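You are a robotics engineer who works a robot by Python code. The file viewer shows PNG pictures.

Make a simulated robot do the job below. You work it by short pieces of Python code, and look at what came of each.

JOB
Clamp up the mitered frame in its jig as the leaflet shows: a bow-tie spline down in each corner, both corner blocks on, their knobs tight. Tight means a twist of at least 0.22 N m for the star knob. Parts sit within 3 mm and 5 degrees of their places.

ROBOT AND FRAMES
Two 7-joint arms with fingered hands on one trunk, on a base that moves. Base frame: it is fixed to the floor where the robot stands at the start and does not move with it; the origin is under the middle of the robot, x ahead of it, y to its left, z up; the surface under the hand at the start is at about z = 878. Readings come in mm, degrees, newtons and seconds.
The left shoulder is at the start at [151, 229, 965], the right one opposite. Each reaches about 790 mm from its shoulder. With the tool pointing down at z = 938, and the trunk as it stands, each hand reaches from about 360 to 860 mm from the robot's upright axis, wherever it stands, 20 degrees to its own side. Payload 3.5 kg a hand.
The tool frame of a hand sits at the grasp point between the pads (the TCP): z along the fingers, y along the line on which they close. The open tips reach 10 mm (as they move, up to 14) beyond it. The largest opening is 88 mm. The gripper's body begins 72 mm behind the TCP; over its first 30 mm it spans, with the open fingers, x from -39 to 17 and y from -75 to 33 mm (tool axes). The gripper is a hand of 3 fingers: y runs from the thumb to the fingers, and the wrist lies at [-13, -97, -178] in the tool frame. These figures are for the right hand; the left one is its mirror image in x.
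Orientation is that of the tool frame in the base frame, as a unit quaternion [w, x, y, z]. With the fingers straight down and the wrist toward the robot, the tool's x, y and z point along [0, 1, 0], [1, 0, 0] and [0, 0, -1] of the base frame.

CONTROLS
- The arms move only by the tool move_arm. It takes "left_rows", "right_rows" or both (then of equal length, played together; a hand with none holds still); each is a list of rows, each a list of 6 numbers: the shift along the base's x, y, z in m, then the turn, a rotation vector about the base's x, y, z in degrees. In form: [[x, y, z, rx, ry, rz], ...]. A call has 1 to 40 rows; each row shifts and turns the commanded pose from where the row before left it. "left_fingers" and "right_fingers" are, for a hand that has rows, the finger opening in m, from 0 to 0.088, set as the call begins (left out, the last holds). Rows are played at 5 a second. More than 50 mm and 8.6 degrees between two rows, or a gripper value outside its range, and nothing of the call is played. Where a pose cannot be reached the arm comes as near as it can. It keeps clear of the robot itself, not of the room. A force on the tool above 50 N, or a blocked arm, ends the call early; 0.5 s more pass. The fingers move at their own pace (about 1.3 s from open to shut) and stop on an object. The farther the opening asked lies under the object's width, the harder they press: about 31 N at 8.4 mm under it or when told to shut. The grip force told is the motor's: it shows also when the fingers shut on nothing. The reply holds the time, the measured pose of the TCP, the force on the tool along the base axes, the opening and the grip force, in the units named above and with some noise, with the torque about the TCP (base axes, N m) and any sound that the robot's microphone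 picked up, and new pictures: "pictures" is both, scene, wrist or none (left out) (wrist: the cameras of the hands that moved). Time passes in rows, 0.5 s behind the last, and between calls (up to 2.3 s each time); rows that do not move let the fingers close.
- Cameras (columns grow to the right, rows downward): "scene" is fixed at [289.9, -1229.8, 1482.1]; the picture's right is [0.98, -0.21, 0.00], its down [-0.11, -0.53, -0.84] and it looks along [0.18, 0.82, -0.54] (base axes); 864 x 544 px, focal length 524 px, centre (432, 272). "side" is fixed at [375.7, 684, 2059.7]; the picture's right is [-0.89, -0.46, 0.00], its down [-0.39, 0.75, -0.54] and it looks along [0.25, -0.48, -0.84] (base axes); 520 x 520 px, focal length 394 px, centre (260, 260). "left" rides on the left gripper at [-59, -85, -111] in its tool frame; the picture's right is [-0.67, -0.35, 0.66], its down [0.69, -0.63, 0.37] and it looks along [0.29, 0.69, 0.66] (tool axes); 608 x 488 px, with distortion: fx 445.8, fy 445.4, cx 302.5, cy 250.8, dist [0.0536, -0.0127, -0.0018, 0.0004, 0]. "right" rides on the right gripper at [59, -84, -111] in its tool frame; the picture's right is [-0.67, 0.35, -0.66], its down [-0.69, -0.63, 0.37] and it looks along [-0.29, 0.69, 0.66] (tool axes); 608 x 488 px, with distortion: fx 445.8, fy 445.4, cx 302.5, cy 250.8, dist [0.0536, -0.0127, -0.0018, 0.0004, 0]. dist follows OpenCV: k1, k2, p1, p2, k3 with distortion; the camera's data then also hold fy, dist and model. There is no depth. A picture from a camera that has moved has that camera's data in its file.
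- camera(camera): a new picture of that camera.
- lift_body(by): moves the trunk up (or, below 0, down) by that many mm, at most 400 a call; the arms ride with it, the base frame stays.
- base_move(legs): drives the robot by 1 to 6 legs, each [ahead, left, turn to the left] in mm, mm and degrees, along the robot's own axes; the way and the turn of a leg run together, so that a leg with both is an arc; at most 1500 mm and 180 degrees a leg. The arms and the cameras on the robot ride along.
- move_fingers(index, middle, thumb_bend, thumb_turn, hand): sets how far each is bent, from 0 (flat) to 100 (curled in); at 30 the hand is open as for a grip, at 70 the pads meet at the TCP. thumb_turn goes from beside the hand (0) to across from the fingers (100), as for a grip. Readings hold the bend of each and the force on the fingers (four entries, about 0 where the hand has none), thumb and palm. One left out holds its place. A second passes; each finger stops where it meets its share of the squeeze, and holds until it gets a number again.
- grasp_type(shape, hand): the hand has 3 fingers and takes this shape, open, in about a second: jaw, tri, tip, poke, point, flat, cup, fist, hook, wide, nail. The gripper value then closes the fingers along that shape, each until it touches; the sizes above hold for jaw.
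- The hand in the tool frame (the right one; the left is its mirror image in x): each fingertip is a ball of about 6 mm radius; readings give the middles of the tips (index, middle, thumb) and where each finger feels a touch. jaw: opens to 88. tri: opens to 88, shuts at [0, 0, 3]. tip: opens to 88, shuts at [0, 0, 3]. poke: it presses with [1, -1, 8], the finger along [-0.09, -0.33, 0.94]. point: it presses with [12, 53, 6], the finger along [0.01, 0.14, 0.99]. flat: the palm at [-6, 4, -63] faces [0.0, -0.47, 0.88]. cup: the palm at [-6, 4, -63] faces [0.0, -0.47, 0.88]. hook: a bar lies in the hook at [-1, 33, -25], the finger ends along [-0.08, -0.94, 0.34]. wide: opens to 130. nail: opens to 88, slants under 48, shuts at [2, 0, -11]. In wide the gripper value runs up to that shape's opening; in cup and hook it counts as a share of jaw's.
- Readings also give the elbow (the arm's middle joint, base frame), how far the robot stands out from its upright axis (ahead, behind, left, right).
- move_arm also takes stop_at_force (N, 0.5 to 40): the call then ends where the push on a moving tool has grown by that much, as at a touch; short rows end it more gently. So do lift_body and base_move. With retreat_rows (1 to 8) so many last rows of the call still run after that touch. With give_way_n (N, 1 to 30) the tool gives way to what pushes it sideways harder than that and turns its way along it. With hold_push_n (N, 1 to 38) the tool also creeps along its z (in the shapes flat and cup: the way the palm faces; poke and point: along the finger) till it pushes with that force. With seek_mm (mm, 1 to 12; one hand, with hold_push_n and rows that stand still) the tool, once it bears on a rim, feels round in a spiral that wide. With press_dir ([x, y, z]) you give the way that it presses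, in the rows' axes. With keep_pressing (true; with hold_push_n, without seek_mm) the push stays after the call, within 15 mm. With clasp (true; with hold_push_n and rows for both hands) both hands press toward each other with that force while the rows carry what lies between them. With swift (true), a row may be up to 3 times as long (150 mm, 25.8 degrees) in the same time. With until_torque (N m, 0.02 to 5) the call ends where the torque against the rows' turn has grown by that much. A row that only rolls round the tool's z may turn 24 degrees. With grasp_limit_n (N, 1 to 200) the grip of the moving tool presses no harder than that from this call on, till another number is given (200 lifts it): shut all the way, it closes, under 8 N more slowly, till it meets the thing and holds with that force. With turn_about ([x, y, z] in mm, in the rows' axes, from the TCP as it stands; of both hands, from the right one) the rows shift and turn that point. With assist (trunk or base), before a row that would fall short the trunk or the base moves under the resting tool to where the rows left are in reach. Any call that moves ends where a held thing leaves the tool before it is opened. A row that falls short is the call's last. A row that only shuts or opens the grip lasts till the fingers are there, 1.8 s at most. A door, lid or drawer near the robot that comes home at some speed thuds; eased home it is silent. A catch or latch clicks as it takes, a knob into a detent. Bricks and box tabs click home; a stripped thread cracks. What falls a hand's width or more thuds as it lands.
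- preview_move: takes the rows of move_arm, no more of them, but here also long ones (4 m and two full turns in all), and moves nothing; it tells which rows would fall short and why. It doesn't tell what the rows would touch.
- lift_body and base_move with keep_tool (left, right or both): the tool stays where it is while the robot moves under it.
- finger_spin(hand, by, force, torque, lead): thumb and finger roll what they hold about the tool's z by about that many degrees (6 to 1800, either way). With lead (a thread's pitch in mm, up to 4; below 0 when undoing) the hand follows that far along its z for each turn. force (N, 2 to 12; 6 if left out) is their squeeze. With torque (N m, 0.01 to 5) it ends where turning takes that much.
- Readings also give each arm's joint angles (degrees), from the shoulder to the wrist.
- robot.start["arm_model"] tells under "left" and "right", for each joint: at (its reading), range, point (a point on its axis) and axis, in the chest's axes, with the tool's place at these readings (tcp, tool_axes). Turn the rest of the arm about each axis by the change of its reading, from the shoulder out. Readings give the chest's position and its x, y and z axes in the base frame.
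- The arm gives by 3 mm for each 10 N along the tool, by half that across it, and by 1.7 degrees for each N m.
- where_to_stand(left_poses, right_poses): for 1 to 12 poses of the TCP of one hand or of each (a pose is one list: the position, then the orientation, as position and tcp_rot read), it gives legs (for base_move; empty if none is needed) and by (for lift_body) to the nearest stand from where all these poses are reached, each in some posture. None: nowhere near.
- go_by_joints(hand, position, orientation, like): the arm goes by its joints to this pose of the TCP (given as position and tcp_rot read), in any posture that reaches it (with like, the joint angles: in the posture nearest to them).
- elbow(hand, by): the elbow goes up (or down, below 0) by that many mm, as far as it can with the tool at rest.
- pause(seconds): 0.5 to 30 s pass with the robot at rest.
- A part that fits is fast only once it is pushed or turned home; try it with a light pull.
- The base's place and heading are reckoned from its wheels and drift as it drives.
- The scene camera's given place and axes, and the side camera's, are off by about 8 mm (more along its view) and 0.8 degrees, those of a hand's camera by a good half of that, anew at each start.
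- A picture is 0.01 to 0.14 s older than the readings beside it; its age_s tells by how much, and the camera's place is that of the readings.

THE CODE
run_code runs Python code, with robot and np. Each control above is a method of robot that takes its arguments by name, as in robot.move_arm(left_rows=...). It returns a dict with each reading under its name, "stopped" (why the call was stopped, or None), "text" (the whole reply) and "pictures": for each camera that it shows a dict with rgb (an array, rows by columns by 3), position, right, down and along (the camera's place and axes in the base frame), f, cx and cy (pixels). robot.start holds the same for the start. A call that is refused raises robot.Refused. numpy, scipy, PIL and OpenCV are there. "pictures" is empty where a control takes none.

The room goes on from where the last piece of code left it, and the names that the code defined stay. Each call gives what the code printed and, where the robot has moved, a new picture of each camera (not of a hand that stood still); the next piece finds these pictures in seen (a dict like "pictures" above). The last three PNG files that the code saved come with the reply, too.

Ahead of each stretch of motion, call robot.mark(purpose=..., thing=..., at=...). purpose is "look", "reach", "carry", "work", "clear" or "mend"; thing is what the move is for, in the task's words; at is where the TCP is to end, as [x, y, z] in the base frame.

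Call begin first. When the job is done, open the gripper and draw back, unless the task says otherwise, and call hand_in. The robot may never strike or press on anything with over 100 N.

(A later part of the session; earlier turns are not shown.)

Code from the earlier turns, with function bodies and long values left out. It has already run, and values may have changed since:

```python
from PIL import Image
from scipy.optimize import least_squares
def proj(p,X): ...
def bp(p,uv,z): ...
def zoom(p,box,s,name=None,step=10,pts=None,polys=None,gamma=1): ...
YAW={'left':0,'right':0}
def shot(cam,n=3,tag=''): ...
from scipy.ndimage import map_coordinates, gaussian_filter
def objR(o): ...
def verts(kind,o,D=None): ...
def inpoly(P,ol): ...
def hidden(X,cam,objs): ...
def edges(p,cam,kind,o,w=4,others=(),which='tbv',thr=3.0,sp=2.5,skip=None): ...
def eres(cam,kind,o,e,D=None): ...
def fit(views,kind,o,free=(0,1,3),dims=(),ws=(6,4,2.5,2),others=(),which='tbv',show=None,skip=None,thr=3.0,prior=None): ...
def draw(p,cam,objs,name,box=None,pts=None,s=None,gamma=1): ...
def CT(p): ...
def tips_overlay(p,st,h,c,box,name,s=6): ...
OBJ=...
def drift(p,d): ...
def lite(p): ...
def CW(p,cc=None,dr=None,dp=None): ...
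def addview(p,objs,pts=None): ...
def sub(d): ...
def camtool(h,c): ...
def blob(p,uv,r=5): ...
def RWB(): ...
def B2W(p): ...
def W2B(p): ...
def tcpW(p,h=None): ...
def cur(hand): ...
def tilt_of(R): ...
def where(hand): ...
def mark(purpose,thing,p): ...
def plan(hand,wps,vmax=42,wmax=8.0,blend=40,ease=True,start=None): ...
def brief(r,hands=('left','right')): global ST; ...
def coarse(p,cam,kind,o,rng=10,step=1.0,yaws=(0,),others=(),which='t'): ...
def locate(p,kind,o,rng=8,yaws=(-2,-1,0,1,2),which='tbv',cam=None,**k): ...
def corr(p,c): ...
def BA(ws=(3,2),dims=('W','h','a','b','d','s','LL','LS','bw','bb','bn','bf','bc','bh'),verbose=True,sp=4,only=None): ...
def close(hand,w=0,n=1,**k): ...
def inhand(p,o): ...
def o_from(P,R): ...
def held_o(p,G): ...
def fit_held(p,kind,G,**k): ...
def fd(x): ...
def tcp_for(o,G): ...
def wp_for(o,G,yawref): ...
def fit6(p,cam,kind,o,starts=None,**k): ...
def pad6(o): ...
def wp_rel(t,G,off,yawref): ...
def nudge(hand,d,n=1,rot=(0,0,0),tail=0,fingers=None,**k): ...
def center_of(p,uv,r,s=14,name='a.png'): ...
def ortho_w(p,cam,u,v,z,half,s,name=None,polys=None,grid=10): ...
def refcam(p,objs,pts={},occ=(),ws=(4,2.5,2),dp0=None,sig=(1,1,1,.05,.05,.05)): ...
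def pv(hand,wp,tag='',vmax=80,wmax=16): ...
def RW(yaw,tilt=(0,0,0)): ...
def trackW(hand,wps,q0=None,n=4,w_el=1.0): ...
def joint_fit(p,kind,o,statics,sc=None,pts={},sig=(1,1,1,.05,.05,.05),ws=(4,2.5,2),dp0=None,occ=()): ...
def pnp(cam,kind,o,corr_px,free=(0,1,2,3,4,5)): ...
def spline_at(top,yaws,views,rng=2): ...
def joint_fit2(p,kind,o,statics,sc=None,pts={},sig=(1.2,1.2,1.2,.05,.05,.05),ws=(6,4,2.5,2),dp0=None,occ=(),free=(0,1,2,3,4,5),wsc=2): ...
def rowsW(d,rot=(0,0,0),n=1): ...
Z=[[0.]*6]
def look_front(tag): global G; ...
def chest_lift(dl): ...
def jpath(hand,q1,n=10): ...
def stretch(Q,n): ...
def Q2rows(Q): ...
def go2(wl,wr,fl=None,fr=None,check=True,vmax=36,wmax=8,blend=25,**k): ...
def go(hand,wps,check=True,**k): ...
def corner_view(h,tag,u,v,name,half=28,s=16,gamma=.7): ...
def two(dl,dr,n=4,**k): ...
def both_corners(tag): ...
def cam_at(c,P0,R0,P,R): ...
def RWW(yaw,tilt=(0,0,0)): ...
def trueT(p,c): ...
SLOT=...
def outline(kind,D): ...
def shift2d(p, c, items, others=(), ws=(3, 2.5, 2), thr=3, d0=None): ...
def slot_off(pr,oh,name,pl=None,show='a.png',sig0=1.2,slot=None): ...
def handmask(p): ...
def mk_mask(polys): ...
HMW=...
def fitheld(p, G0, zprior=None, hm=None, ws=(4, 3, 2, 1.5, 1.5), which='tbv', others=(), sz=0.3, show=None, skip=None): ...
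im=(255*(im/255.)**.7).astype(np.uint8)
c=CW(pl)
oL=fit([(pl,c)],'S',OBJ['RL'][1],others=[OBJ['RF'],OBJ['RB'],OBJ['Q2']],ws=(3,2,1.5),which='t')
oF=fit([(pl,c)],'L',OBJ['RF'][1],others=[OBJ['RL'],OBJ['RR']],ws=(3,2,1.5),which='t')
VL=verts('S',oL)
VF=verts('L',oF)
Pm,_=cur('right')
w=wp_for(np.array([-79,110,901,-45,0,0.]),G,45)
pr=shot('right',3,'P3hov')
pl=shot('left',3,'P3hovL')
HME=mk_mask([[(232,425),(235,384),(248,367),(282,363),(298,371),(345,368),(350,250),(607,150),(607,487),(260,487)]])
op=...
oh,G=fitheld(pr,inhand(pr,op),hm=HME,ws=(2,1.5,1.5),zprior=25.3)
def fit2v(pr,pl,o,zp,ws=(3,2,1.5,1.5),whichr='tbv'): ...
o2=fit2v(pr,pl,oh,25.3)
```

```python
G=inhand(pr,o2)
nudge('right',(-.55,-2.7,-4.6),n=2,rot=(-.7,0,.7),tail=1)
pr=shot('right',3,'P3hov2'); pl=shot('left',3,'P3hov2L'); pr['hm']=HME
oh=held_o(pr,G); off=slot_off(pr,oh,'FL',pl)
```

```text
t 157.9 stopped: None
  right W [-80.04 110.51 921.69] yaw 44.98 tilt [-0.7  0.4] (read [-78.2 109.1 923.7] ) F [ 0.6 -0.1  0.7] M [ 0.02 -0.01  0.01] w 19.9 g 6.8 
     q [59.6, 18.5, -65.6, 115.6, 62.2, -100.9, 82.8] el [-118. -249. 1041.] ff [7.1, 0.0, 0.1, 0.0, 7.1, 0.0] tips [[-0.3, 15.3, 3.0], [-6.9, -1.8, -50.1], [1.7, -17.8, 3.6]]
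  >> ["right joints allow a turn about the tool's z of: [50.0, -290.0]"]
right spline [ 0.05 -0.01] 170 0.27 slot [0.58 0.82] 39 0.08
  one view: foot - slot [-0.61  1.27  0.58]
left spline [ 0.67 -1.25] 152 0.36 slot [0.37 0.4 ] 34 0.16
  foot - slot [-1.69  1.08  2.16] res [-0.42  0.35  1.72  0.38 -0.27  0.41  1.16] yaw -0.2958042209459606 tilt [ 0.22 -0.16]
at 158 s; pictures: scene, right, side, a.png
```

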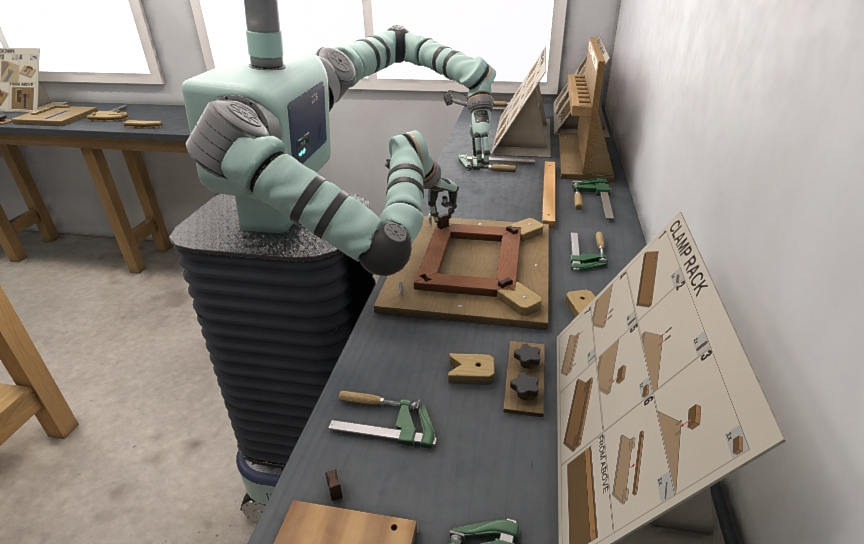

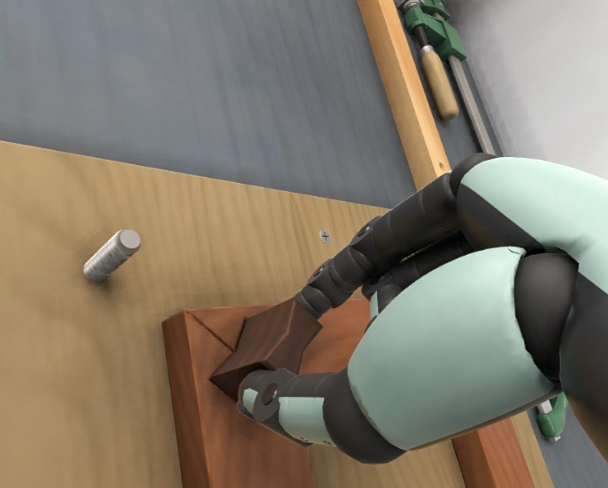

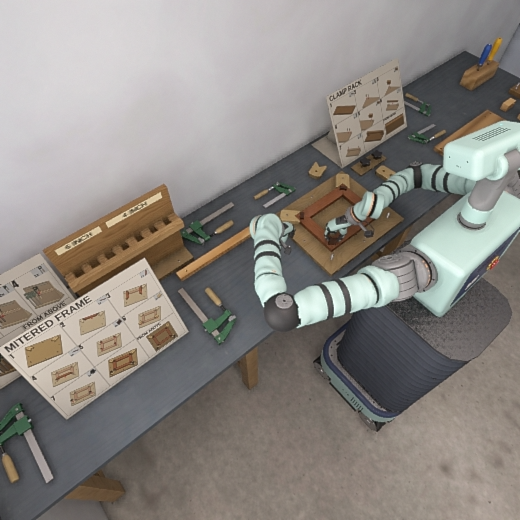

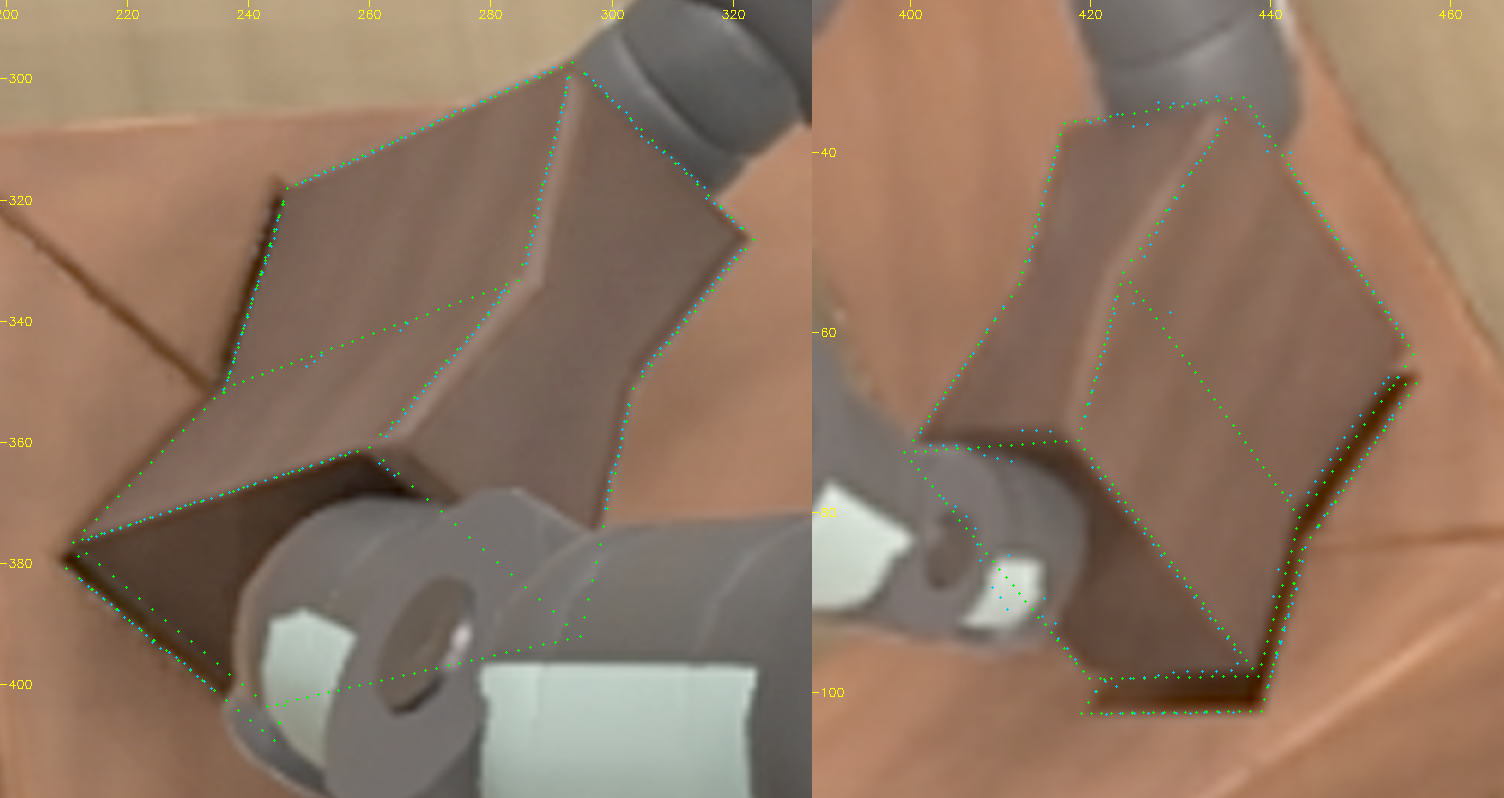

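```python
def slot_fit(p,c,s,occ,ws=(4,3,2,1.5),d0=None):
    if 'lum' not in p: p['lum']=gaussian_filter(p['rgb'].astype(np.float32).mean(2),.5)
    X0=s[:3]; r=X0-c['position']; r/=np.linalg.norm(r); e1=np.cross(r,[0,0,1.]); e1/=np.linalg.norm(e1); E=np.array([e1,np.cross(r,e1)]); x=np.zeros(2) if d0 is None else E@d0
    hm=handmask(p)
    for w in ws:
        o=s.copy(); o[:3]+=x@E; V=verts('T',o)[:6]; rows=[]
        for i in range(6):
            j=(i+1)%6; d=V[j]-V[i]; n3=np.cross(d,[0,0,1.]); n3/=np.linalg.norm(n3)
            for t in np.linspace(.12,.88,14):
                X=V[i]+d*t; uv=proj(c,X); tg=proj(c,X+d*.01)-uv; tg/=np.linalg.norm(tg); nr=np.array([-tg[1],tg[0]])
                if nr@(proj(c,X+n3*.3)-uv)<0: nr=-nr
                if hm[int(uv[1]),int(uv[0])] or hidden((X+n3*.15)[None],c['position'],occ)[0]: continue
                ss=np.arange(-w-1,w+1.01,.25); Pp=uv+ss[:,None,None]*nr+np.array([-1,0,1])[None,:,None]*tg
                pr_=map_coordinates(p['lum'],[Pp[...,1],Pp[...,0]],order=1).mean(1); g=pr_[4:]-pr_[:-4]; sg=ss[2:-2]
                q=np.argmax(g*np.exp(-(sg/w/1.5)**2))
                if g[q]<6 or q in(0,len(g)-1): continue
                lo,hi=max(0,q-5),min(len(g),q+6); ww=np.maximum(g[lo:hi]-.6*g[q],0)
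                rows.append((i,j,t,*(uv+nr*(ww@sg[lo:hi]/ww.sum())),*nr,g[q]))
        e=np.array(rows)
        def f(x): o=s.copy(); o[:3]+=x@E; return eres(c,'T',o,e)
        sl=least_squares(f,x,loss='cauchy',f_scale=.5); x=sl.x
    return x,E,e,float(np.median(np.abs(sl.fun)))
def slot_off(pr,oh,name,pl=None,show='a.png',sig0=1.5,slot=None,sl_=.25):
    s=np.array(SLOT[name] if slot is None else slot,float); s[2]=895.4; A=[np.eye(3)/sig0]; b=[np.zeros(3)]; ims=[]
    for p,sg in((pr,.15),(pl,sl_)):
        if p is None: continue
        c=CW(p)
        xs,E,es,ms=shift2d(p,c,[('P',oh,'tv')],ws=(2,1.5) if p is pr else(4,3,2,1.5))
        o2=np.array(oh); o2[:3]+=xs@E
        xt,Et,et,mt=slot_fit(p,c,s,[('P',o2)])
        s2=s.copy(); s2[:3]+=xt@Et; d=xs@E-xt@Et
        print(p['cam'],'spline',xs,len(es),round(ms,2),'slot',xt,len(et),round(mt,2))
        A.append(Et/sg); b.append(Et@d/sg)
        uv=proj(c,np.r_[verts('P',o2),verts('T',s2)]); box=(int(uv[:,0].min()-10),int(uv[:,1].min()-10),int(uv[:,0].max()+10),int(uv[:,1].max()+10))
        im=draw(p,c,[('P',o2),('T',s2)],None,box=box,s=min(760/(box[3]-box[1]),980/(box[2]-box[0])),gamma=.6,pts=np.r_[es[:,3:5],et[:,3:5]]); ims.append(np.pad(im,((0,770-len(im)),(0,0),(0,0))))
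        if p is pr:
            D=np.linalg.lstsq(np.vstack(A),np.concatenate(b),rcond=None)[0]; print('  one view: foot - slot',oh[:3]+D-[s[0],s[1],896])
    D=np.linalg.lstsq(np.vstack(A),np.concatenate(b),rcond=None)[0]; off=oh[:3]+D-[s[0],s[1],896]
    print('  foot - slot',off,'res',np.vstack(A)@D-np.concatenate(b),'yaw',oh[3]-s[3],'tilt',oh[4:])
    if show: Image.fromarray(np.hstack(ims)).save(show)
    return off
off=slot_off(pr,oh,'FL',pl)
```

```text
right spline [ 0.05 -0.01] 170 0.27 slot [-0.54  1.5 ] 40 0.41
  one view: foot - slot [0.08 0.24 0.99]
left spline [ 0.6  -1.16] 114 0.23 slot [0.35 0.41] 45 0.14
  foot - slot [-1.    0.18  2.16] res [ 0.13 -0.32  1.37 -0.55  1.2  -1.61 -1.27] yaw -0.2958042209459606 tilt [ 0.22 -0.16]
at 158 s; pictures: a.png
```

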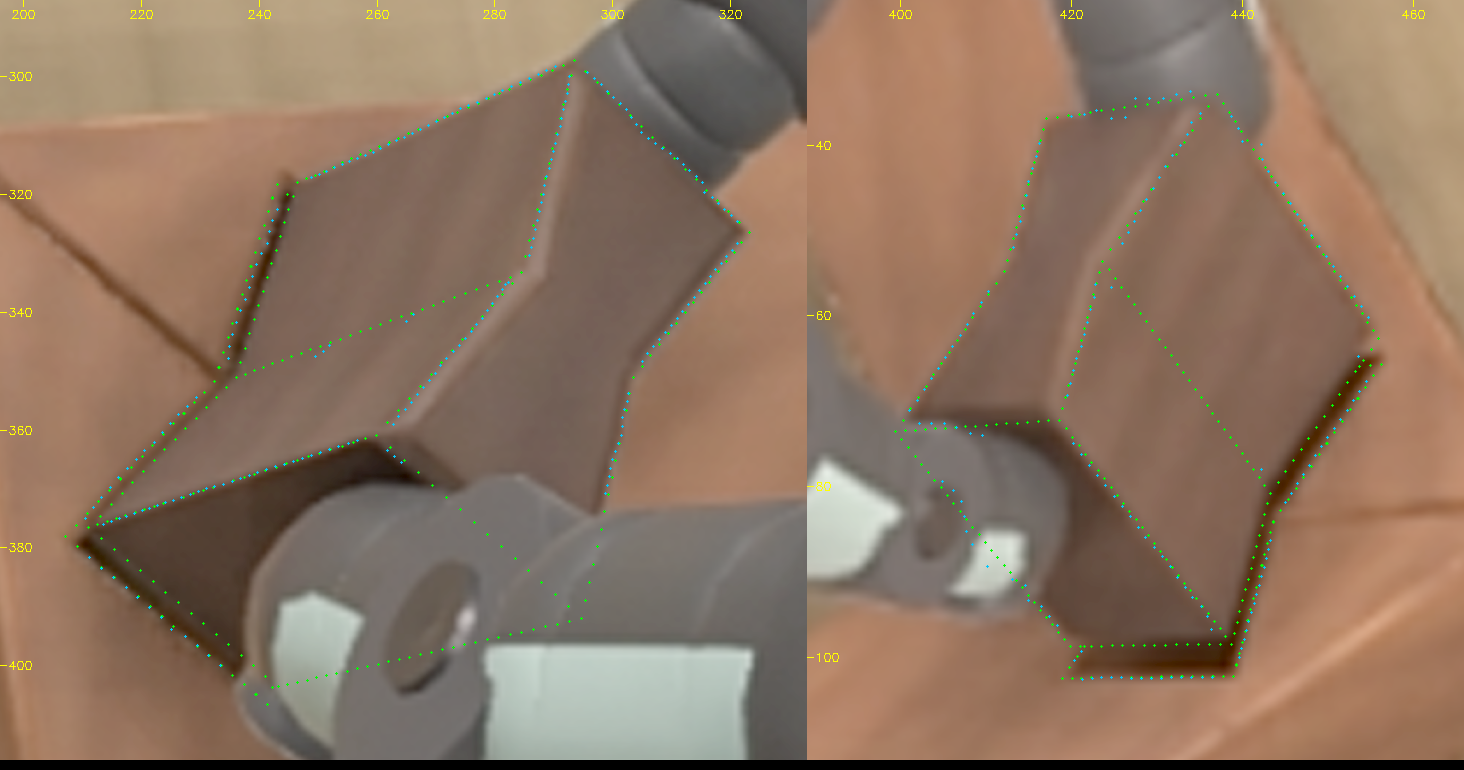

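```python
nudge('right',(1.1,-.4,-1.2),n=1,tail=1)
pr=shot('right',3,'P3hov3'); pl=shot('left',3,'P3hov3L'); pr['hm']=HME
oh=held_o(pr,G); off=slot_off(pr,oh,'FL',pl)
```

```text
t 158.6 stopped: None
  right W [-78.38 109.38 921.82] yaw 45.05 tilt [-0.65  0.39] (read [-77.7 108.  922.6] ) F [ 0.3  1.2 -0.3] M [-0.    0.   -0.03] w 20.5 g 7.4 
     q [59.5, 18.7, -65.6, 115.5, 62.1, -100.4, 82.3] el [-122. -249. 1041.] ff [7.4, 0.1, 0.0, 0.1, 7.4, 0.0] tips [[-0.3, 15.3, 3.0], [-6.9, -1.8, -50.1], [1.7, -17.8, 3.6]]
  >> ["right joints allow a turn about the tool's z of: [50.0, -290.0]"]
right spline [ 0.2  -0.27] 175 0.31 slot [-0.07  0.62] 43 0.19
  one view: foot - slot [ 1.22 -0.62  0.74]
left spline [ 0.57 -0.36] 116 0.23 slot [0.37 0.43] 45 0.18
  foot - slot [ 0.59 -0.65  1.4 ] res [ 0.08 -0.13  0.78 -0.42  0.88 -1.19 -0.96] yaw -0.21970412585887544 tilt [ 0.26 -0.17]
at 159 s; pictures: scene, side, a.png
```

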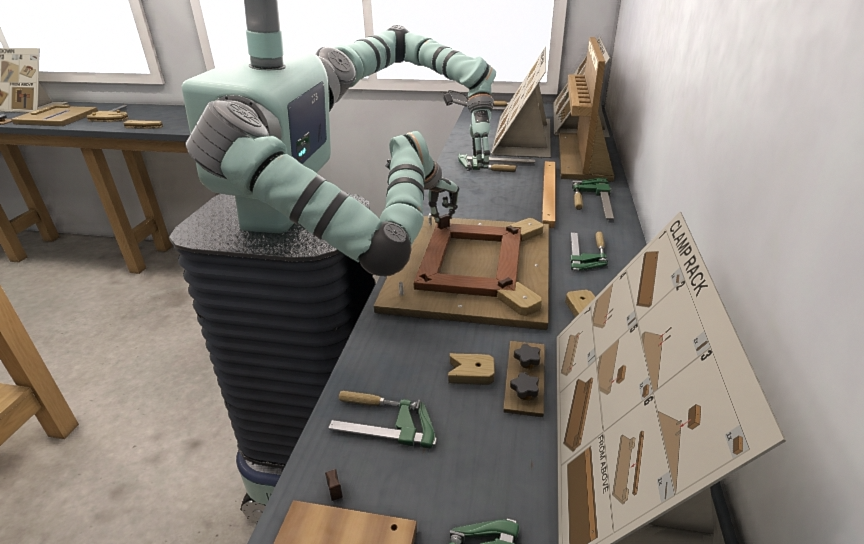

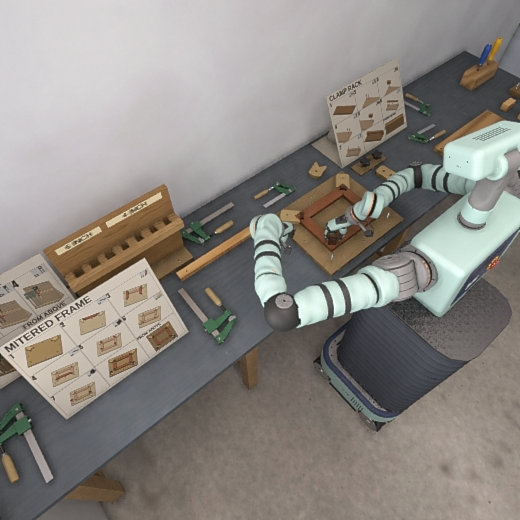

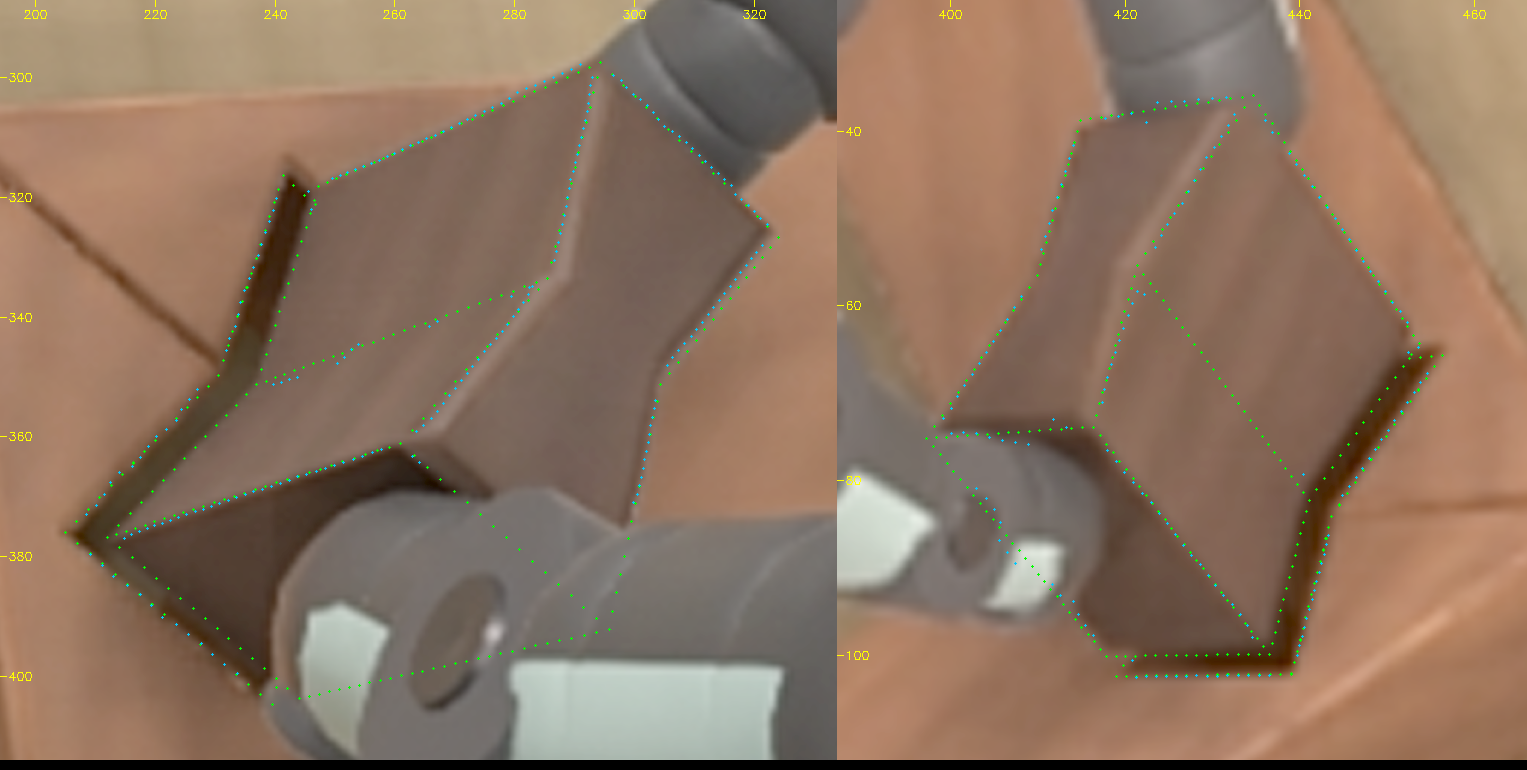

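```python
mark('carry','bow-tie spline',(-78.8,110,907.5))
r=robot.move_arm(right_rows=rowsW((-.45,.5,0),n=1)+rowsW((0,0,-4),n=4)+rowsW((0,0,-10.5),n=3),stop_at_force=3); brief(r,('right',))
pr=shot('right',3,'P3in'); pl=shot('left',3,'P3inL')
oh=held_o(pr,G); print(oh)
a=draw(pr,CW(pr),[('P',oh)],None,box=(190,270,350,430),s=5,gamma=.6); b=zoom(pl,(385,30,465,110),10,None,gamma=.6)
Image.fromarray(np.hstack([a,b])).save('a.png')
```

```text
t 160.6 stopped: None
  right W [-77.85 109.74 905.82] yaw 44.90 tilt [-0.66  0.5 ] (read [-77.5 109.4 906.9] ) F [-0.8  1.   1.3] M [0.01 0.04 0.01] w 20.3 g 6.3 
     q [57.9, 18.6, -66.8, 114.2, 59.2, -98.0, 80.8] el [-125. -246. 1034.] ff [7.5, 0.0, 0.0, 0.0, 7.6, 0.1] tips [[-0.3, 15.3, 3.0], [-6.9, -1.8, -50.1], [1.7, -17.8, 3.6]]
  >> ["right joints allow a turn about the tool's z of: [50.0, -290.0]"]
[-78.05 109.9  880.22 -45.37   0.25  -0.06]
at 161 s; pictures: scene, right, side, a.png
```

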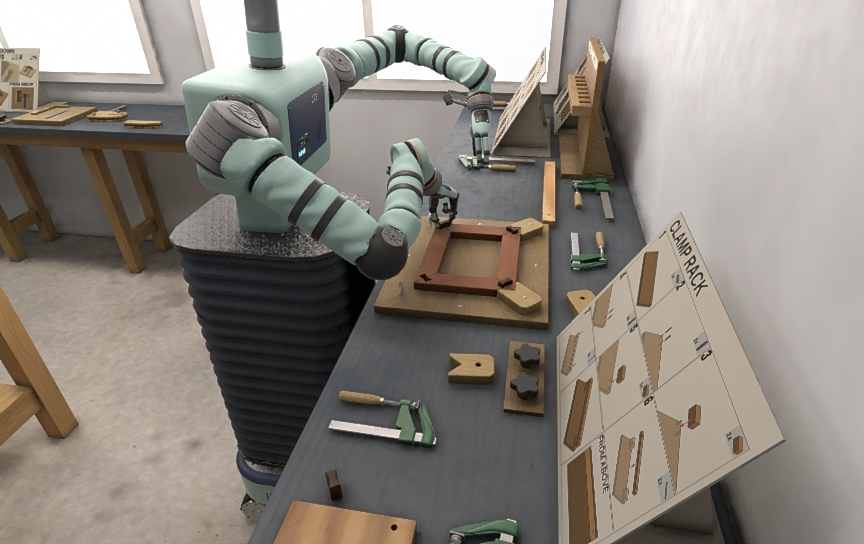

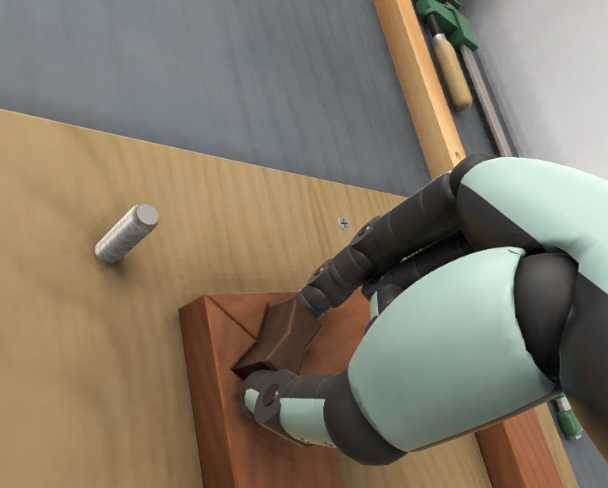

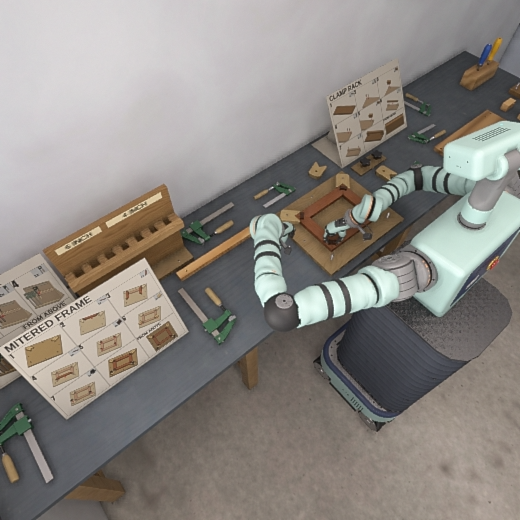

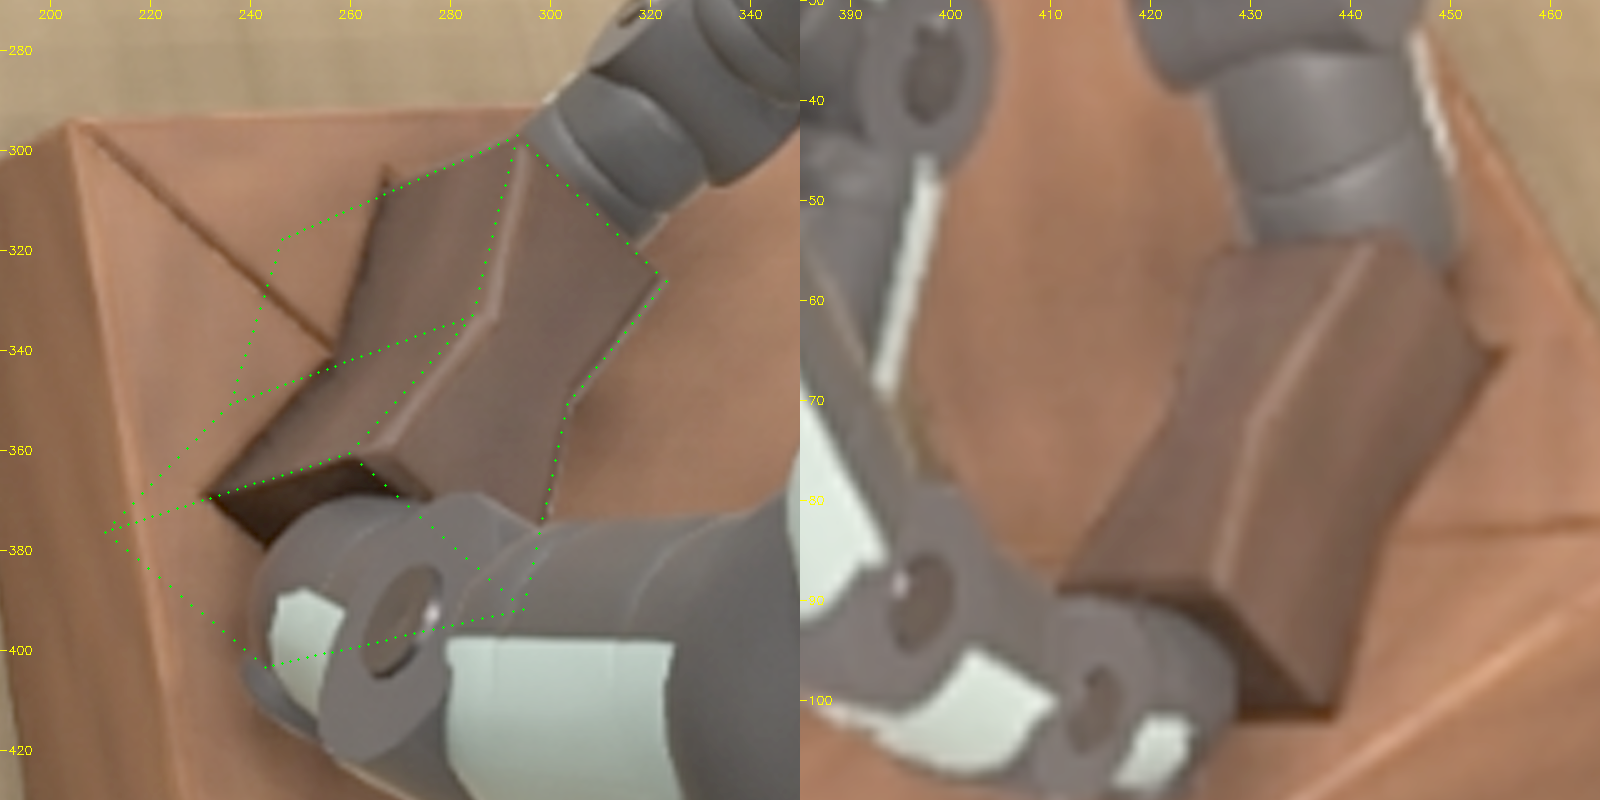

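```python
mark('clear','bow-tie spline',(-78,110,916))
r=robot.move_arm(right_rows=rowsW((0,0,1),n=1)+rowsW((0,0,9),n=2),right_fingers=.033); brief(r,('right',))
pr=shot('right',3,'P3rel'); pl=shot('left',3,'P3relL'); ps=shot('scene',4,'P3relS')
o1=np.array([-78.9,110.1,878,-45.]); OBJ['Q3']=('P',o1)
c2=refcam(pr,['J','RL','RF'],{},occ=[('P',o1)],ws=(5,3,2)); c3=refcam(pl,['J','RL','RF'],{},occ=[('P',o1)],ws=(5,3,2))
a=draw(pr,c2,[('P',o1),OBJ['RF'],OBJ['RL']],None,box=(170,270,330,430),s=5,gamma=.6); b=draw(pl,c3,[('P',o1),OBJ['RF'],OBJ['RL']],None,box=(385,30,465,110),s=10,gamma=.6)
Image.fromarray(np.hstack([a,b])).save('a.png')
locate(ps,'P',OBJ['P4'][1],rng=4,yaws=tuple(range(-9,10,3)),cam=CW(ps))
print(bp(CW(ps),np.array([(293,501),(416,520)]),878), bp(CW(ps),np.array([(330,421),(435,445),(340,394)]),875))
Pm,_=cur('right'); YAW['right']=45
pv('right',[(Pm+[0,0,25],45),((-107.7,-580.5,935),31.5),((-107.7,-580.5,886),31.5),((-107.7,-580.5,945),31.5),((-79,-110,945),45),((-79,-110,905),45)])
```

```text
t 161.7 stopped: None
  right W [-77.87 109.8  916.51] yaw 45.05 tilt [-0.56  0.41] (read [-77.8 109.8 917.6] ) F [ 0.2 -0.1 -0. ] M [-0.01 -0.01  0.01] w 30.0 g 0.1 
     q [59.0, 18.6, -66.0, 115.0, 61.1, -99.7, 81.8] el [-121. -246. 1035.] ff [0.0, 0.1, 0.0, 0.0, 0.0, 0.0] tips [[0.2, 21.8, 4.1], [-7.2, -2.6, -46.0], [0.6, -22.7, 2.7]]
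  >> ["right joints allow a turn about the tool's z of: [50.0, -290.0]"]
refcam shift [ 1.5   0.79 -0.92] rot [ 0.    0.02 -0.03] n [28, 65, 77] {}
refcam shift [ 0.19 -0.4  -0.01] rot [ 0.03 -0.05 -0.01] n [71, 132, 64] {}
P [-108.81 -578.41  860.     31.83] {} n [26] med 0.16
[[-150.01 -612.78  878.  ]
 [   9.11 -610.97  878.  ]] [[-149.78 -478.54  875.  ]
 [  11.36 -494.98  875.  ]
 [-153.01 -424.2   875.  ]]
 16 every row is in reach
at 162 s; pictures: scene, right, side, a.png
```

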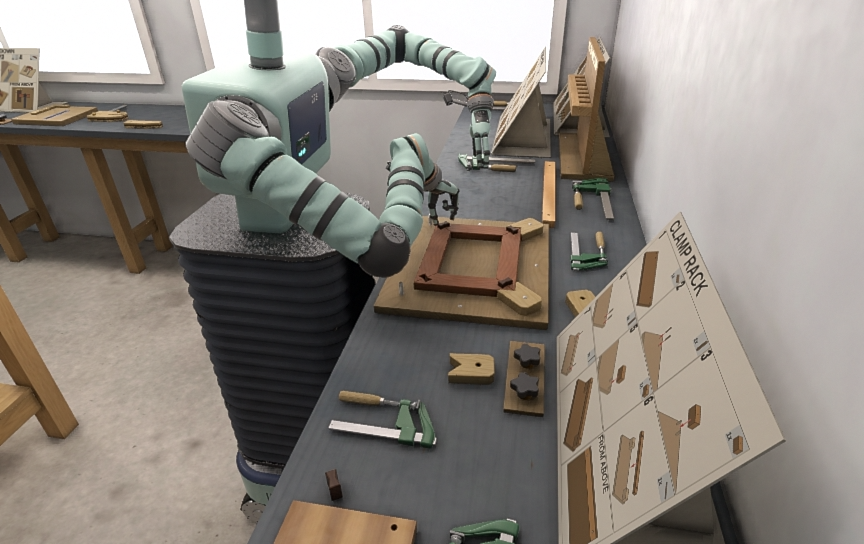

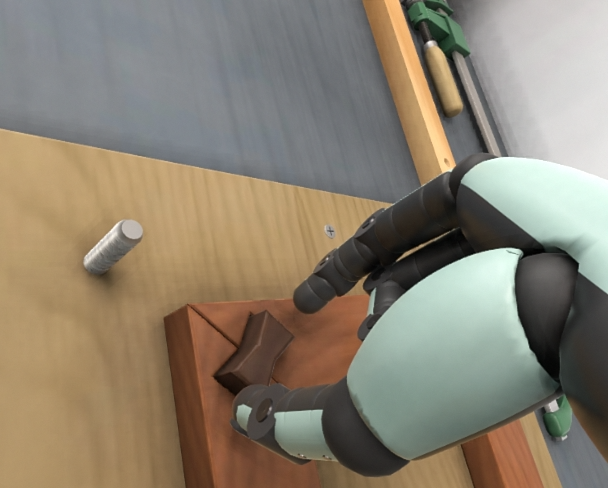

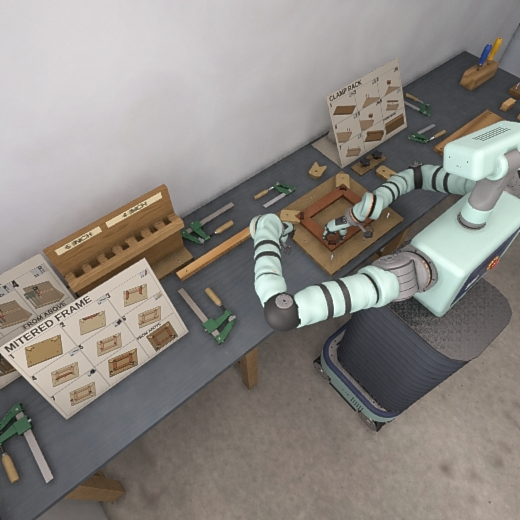

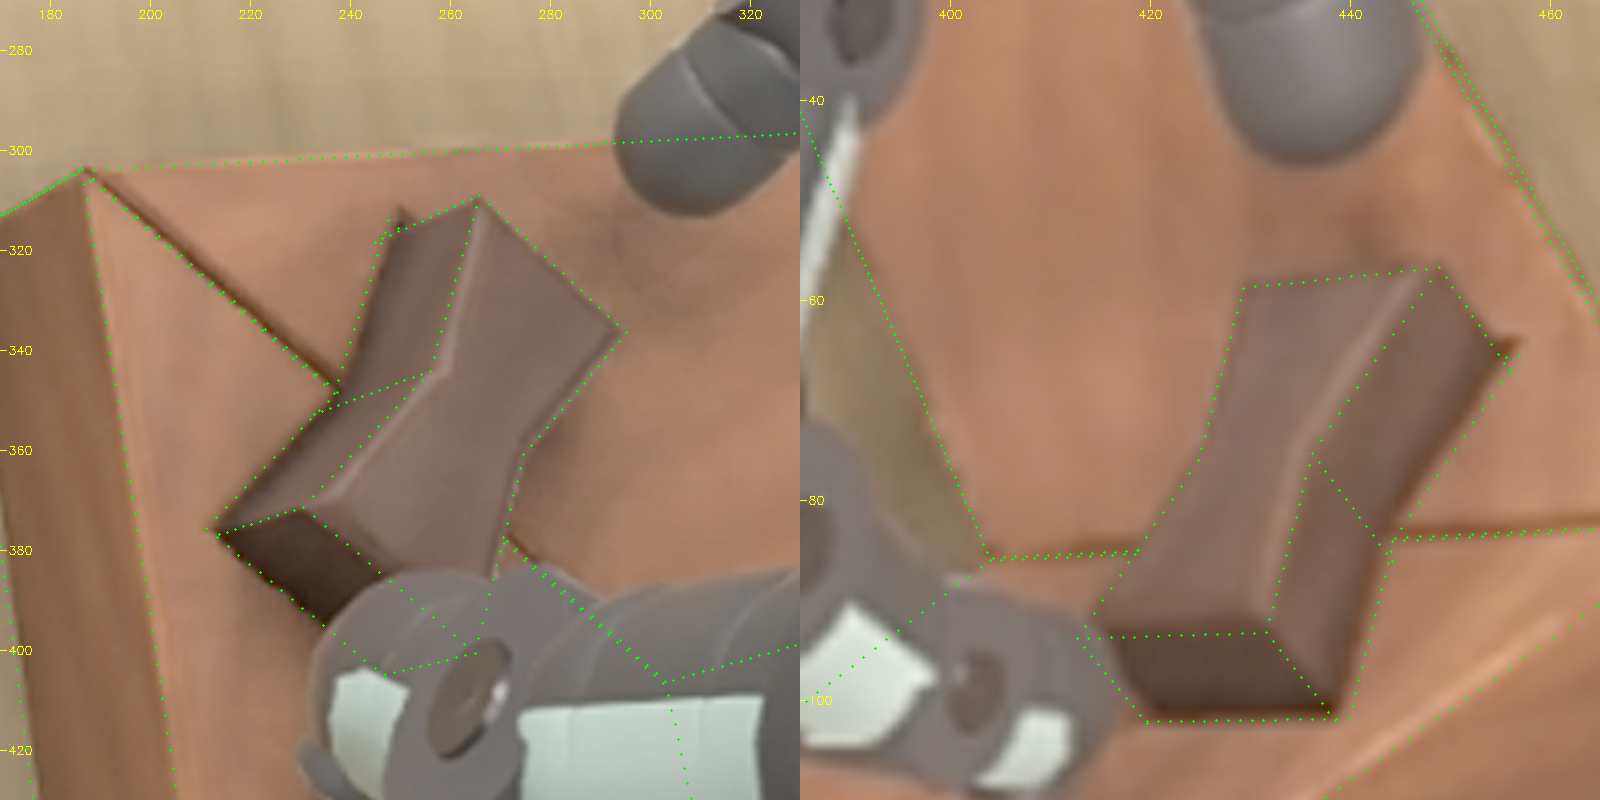

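```python
Pm,_=cur('right'); YAW['right']=45
tgt=np.array([-107.7,-580.5,912]); mark('reach','bow-tie spline',tgt-[0,0,26])
go('right',[(Pm+[0,0,26],45),(tgt+[0,0,26],31.5),(tgt,31.5)],vmax=44,blend=20)
pr=shot('right',3,'P4hover')
o=locate(pr,'P',[-107.7,-580.5,860,31.5],rng=8,yaws=(-4,-2,0,2,4))
print(inhand(pr,pad6(o))[0])
o6=fit([(pr,CW(pr))],'P',o,free=(0,1,2,3),ws=(2.5,2,1.5)); print(inhand(pr,pad6(o6))[0])
draw(pr,CW(pr),[('P',o)],'a.png',gamma=.7)
```

```text
t 167.1 stopped: None
  right W [-107.55 -579.17  912.06] yaw 31.69 tilt [-0.06  0.05] (read [-107.1 -579.5  912.9] ) F [ 0.4 -0.6 -0. ] M [-0.02  0.02  0.  ] w 31.5 g 0.1 
     q [-20.0, 67.9, 28.0, 83.9, 125.4, -81.5, -35.4] el [-440. -511. 1100.] ff [0.1, 0.1, 0.1, 0.0, 0.1, 0.1] tips [[0.9, 23.3, 3.7], [-6.8, -3.2, -39.3], [0.6, -22.7, 2.7]]
  >> ["right joints allow a turn about the tool's z of: [140.0, -210.0]"]
P [-107.   -578.6   860.     31.07] {} n [100] med 0.22
[ 0.21  0.83 52.06]
P [-106.4  -578.59  859.16   31.11] {} n [99] med 0.17
[-0.1   1.35 52.9 ]
at 167 s; pictures: scene, right, side, a.png
```

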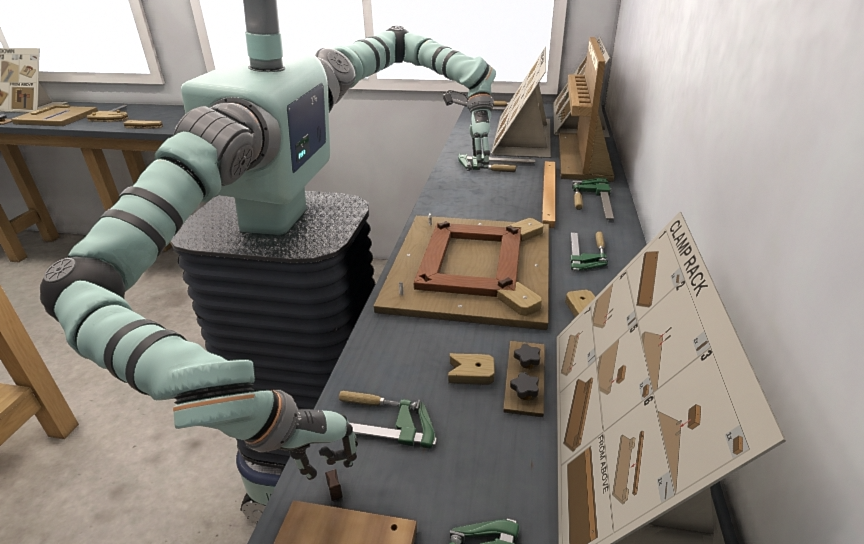

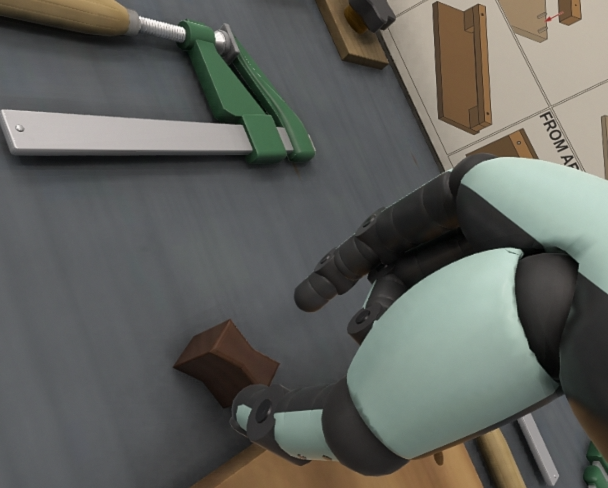

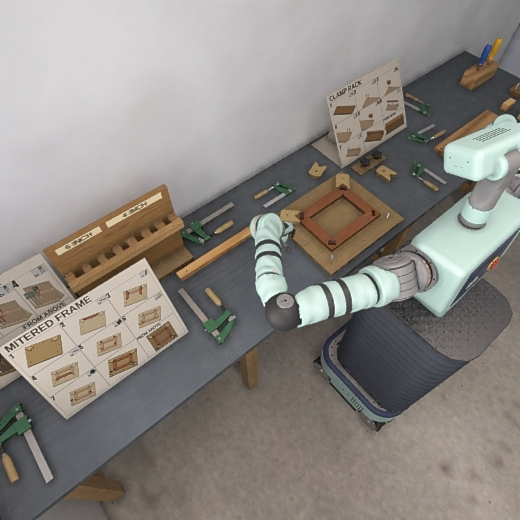

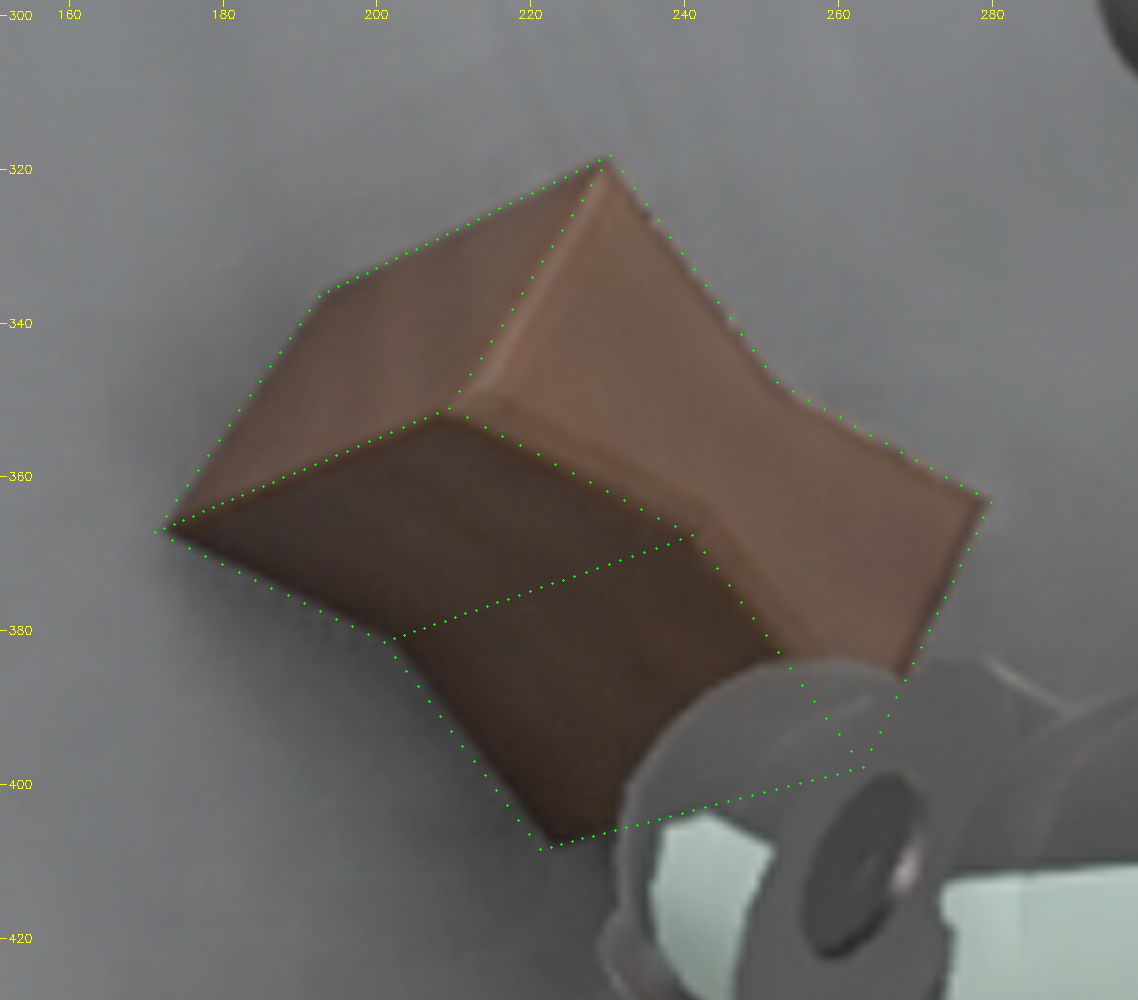

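```python
Pm,_=cur('right')
go('right',[(Pm+[.9,.7,-25.8],31.1)],vmax=12)
pr=shot('right',3,'P4pre'); o=locate(pr,'P',o,rng=3,yaws=(-1,0,1)); g=inhand(pr,pad6(o))[0]; print(g)
if abs(g[0])<1.2 and abs(g[1])<2 and 24.5<g[2]<27.3:
    r=robot.move_arm(right_rows=Z,right_fingers=0,grasp_limit_n=7); brief(r,('right',))
    pr=shot('right',3,'P4held')
    o=fit([(pr,CW(pr))],'P',o,ws=(4,2.5,2,1.5)); print(inhand(pr,pad6(o))[0])
    oh,G=fitheld(pr,inhand(pr,pad6(o)),hm=HMW,show='a.png')
```

```text
t 168.5 stopped: None
  right W [-107.14 -579.35  887.86] yaw 31.30 tilt [-0.03  0.22] (read [-106.2 -579.5  888.1] ) F [-0.5 -0.1 -0.1] M [-0.02  0.    0.01] w 31.5 g 0.1 
     q [-17.9, 65.5, 25.3, 82.0, 122.9, -80.0, -37.6] el [-438. -505. 1085.] ff [0.0, 0.0, 0.1, 0.0, 0.0, 0.1] tips [[0.9, 23.3, 3.7], [-6.8, -3.2, -39.3], [0.6, -22.7, 2.7]]
  >> ["right joints allow a turn about the tool's z of: [140.0, -200.0]"]
P [-106.19 -578.49  860.     31.6 ] {} n [107] med 0.15
[ 0.2   1.37 27.85]
at 168 s; pictures: scene, right, side
```

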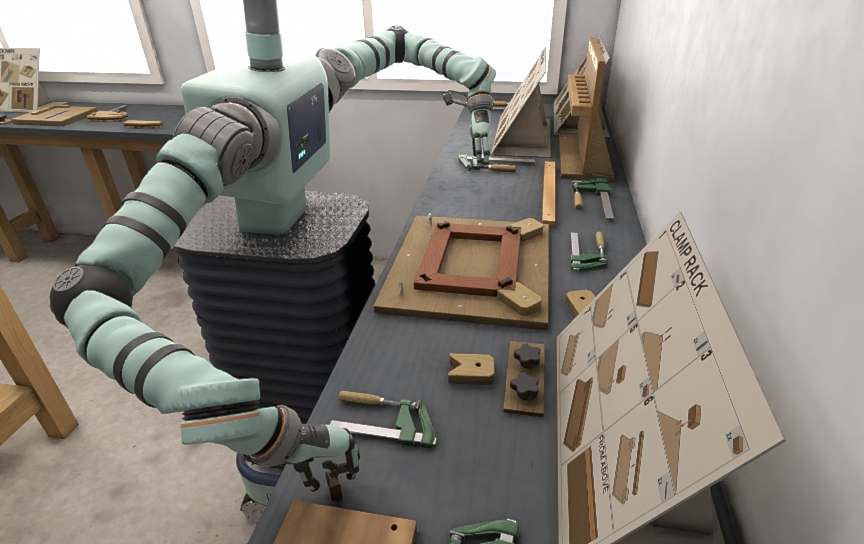

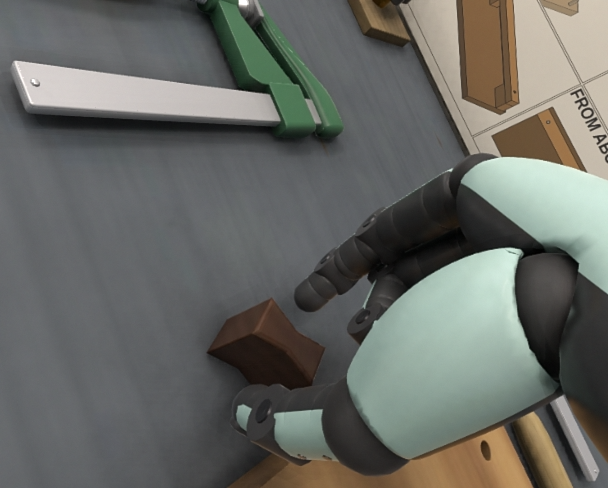

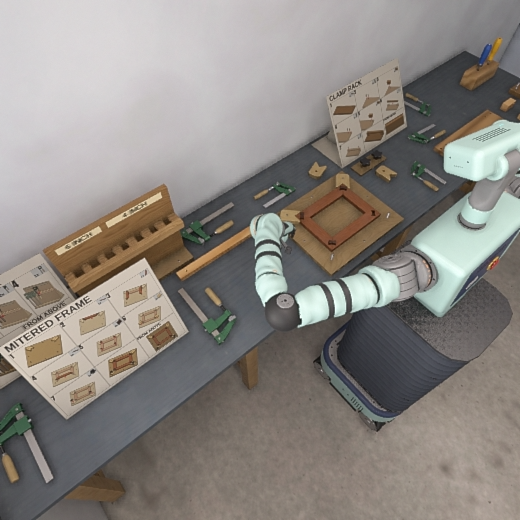

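```python
o6=fit([(pr,CW(pr))],'P',o,free=(0,1,2,3),ws=(2.5,2,1.5)); print(inhand(pr,pad6(o6))[0])
r=robot.move_arm(right_rows=rowsW((1.0,.8,-1.9),n=1)+Z,right_fingers=0,grasp_limit_n=7); brief(r,('right',))
pr=shot('right',3,'P4held'); pr['hm']=HMW
o=fit([(pr,CW(pr))],'P',o,ws=(5,3.5,2.5,2,1.5)); print(inhand(pr,pad6(o))[0])
oh,G=fitheld(pr,inhand(pr,pad6(o)),hm=HMW,show='a.png')
```

```text
P [-105.97 -578.47  859.74   31.66] {} n [107] med 0.14
[ 0.1   1.56 28.11]
t 169.3 stopped: None
  right W [-105.4  -578.38  885.57] yaw 31.19 tilt [0.04 0.15] (read [-105.5 -579.5  886.1] ) F [0.2 0.4 0.3] M [-0.04 -0.01 -0.02] w 12.8 g 0.0 
     q [-17.6, 65.4, 25.0, 81.9, 122.6, -79.8, -37.6] el [-439. -507. 1088.] ff [0.0, 0.1, 0.0, 0.0, 0.0, 0.1] tips [[0.0, 11.7, 4.6], [-6.8, -3.2, -39.3], [0.2, -15.5, 2.8]]
  >> ["right joints allow a turn about the tool's z of: [140.0, -200.0]"]
P [-106.14 -578.34  860.     31.22] {} n [107] med 0.28
[ 0.37 -0.56 25.57]
held [-105.4  -577.93  859.96   31.33    1.07   -1.83] G [ 0.34  0.28 25.61] axis in tool [ 0.15 -2.23] n 196 med 0.12 inl 0.94
at 169 s; pictures: scene, right, side, a.png
```

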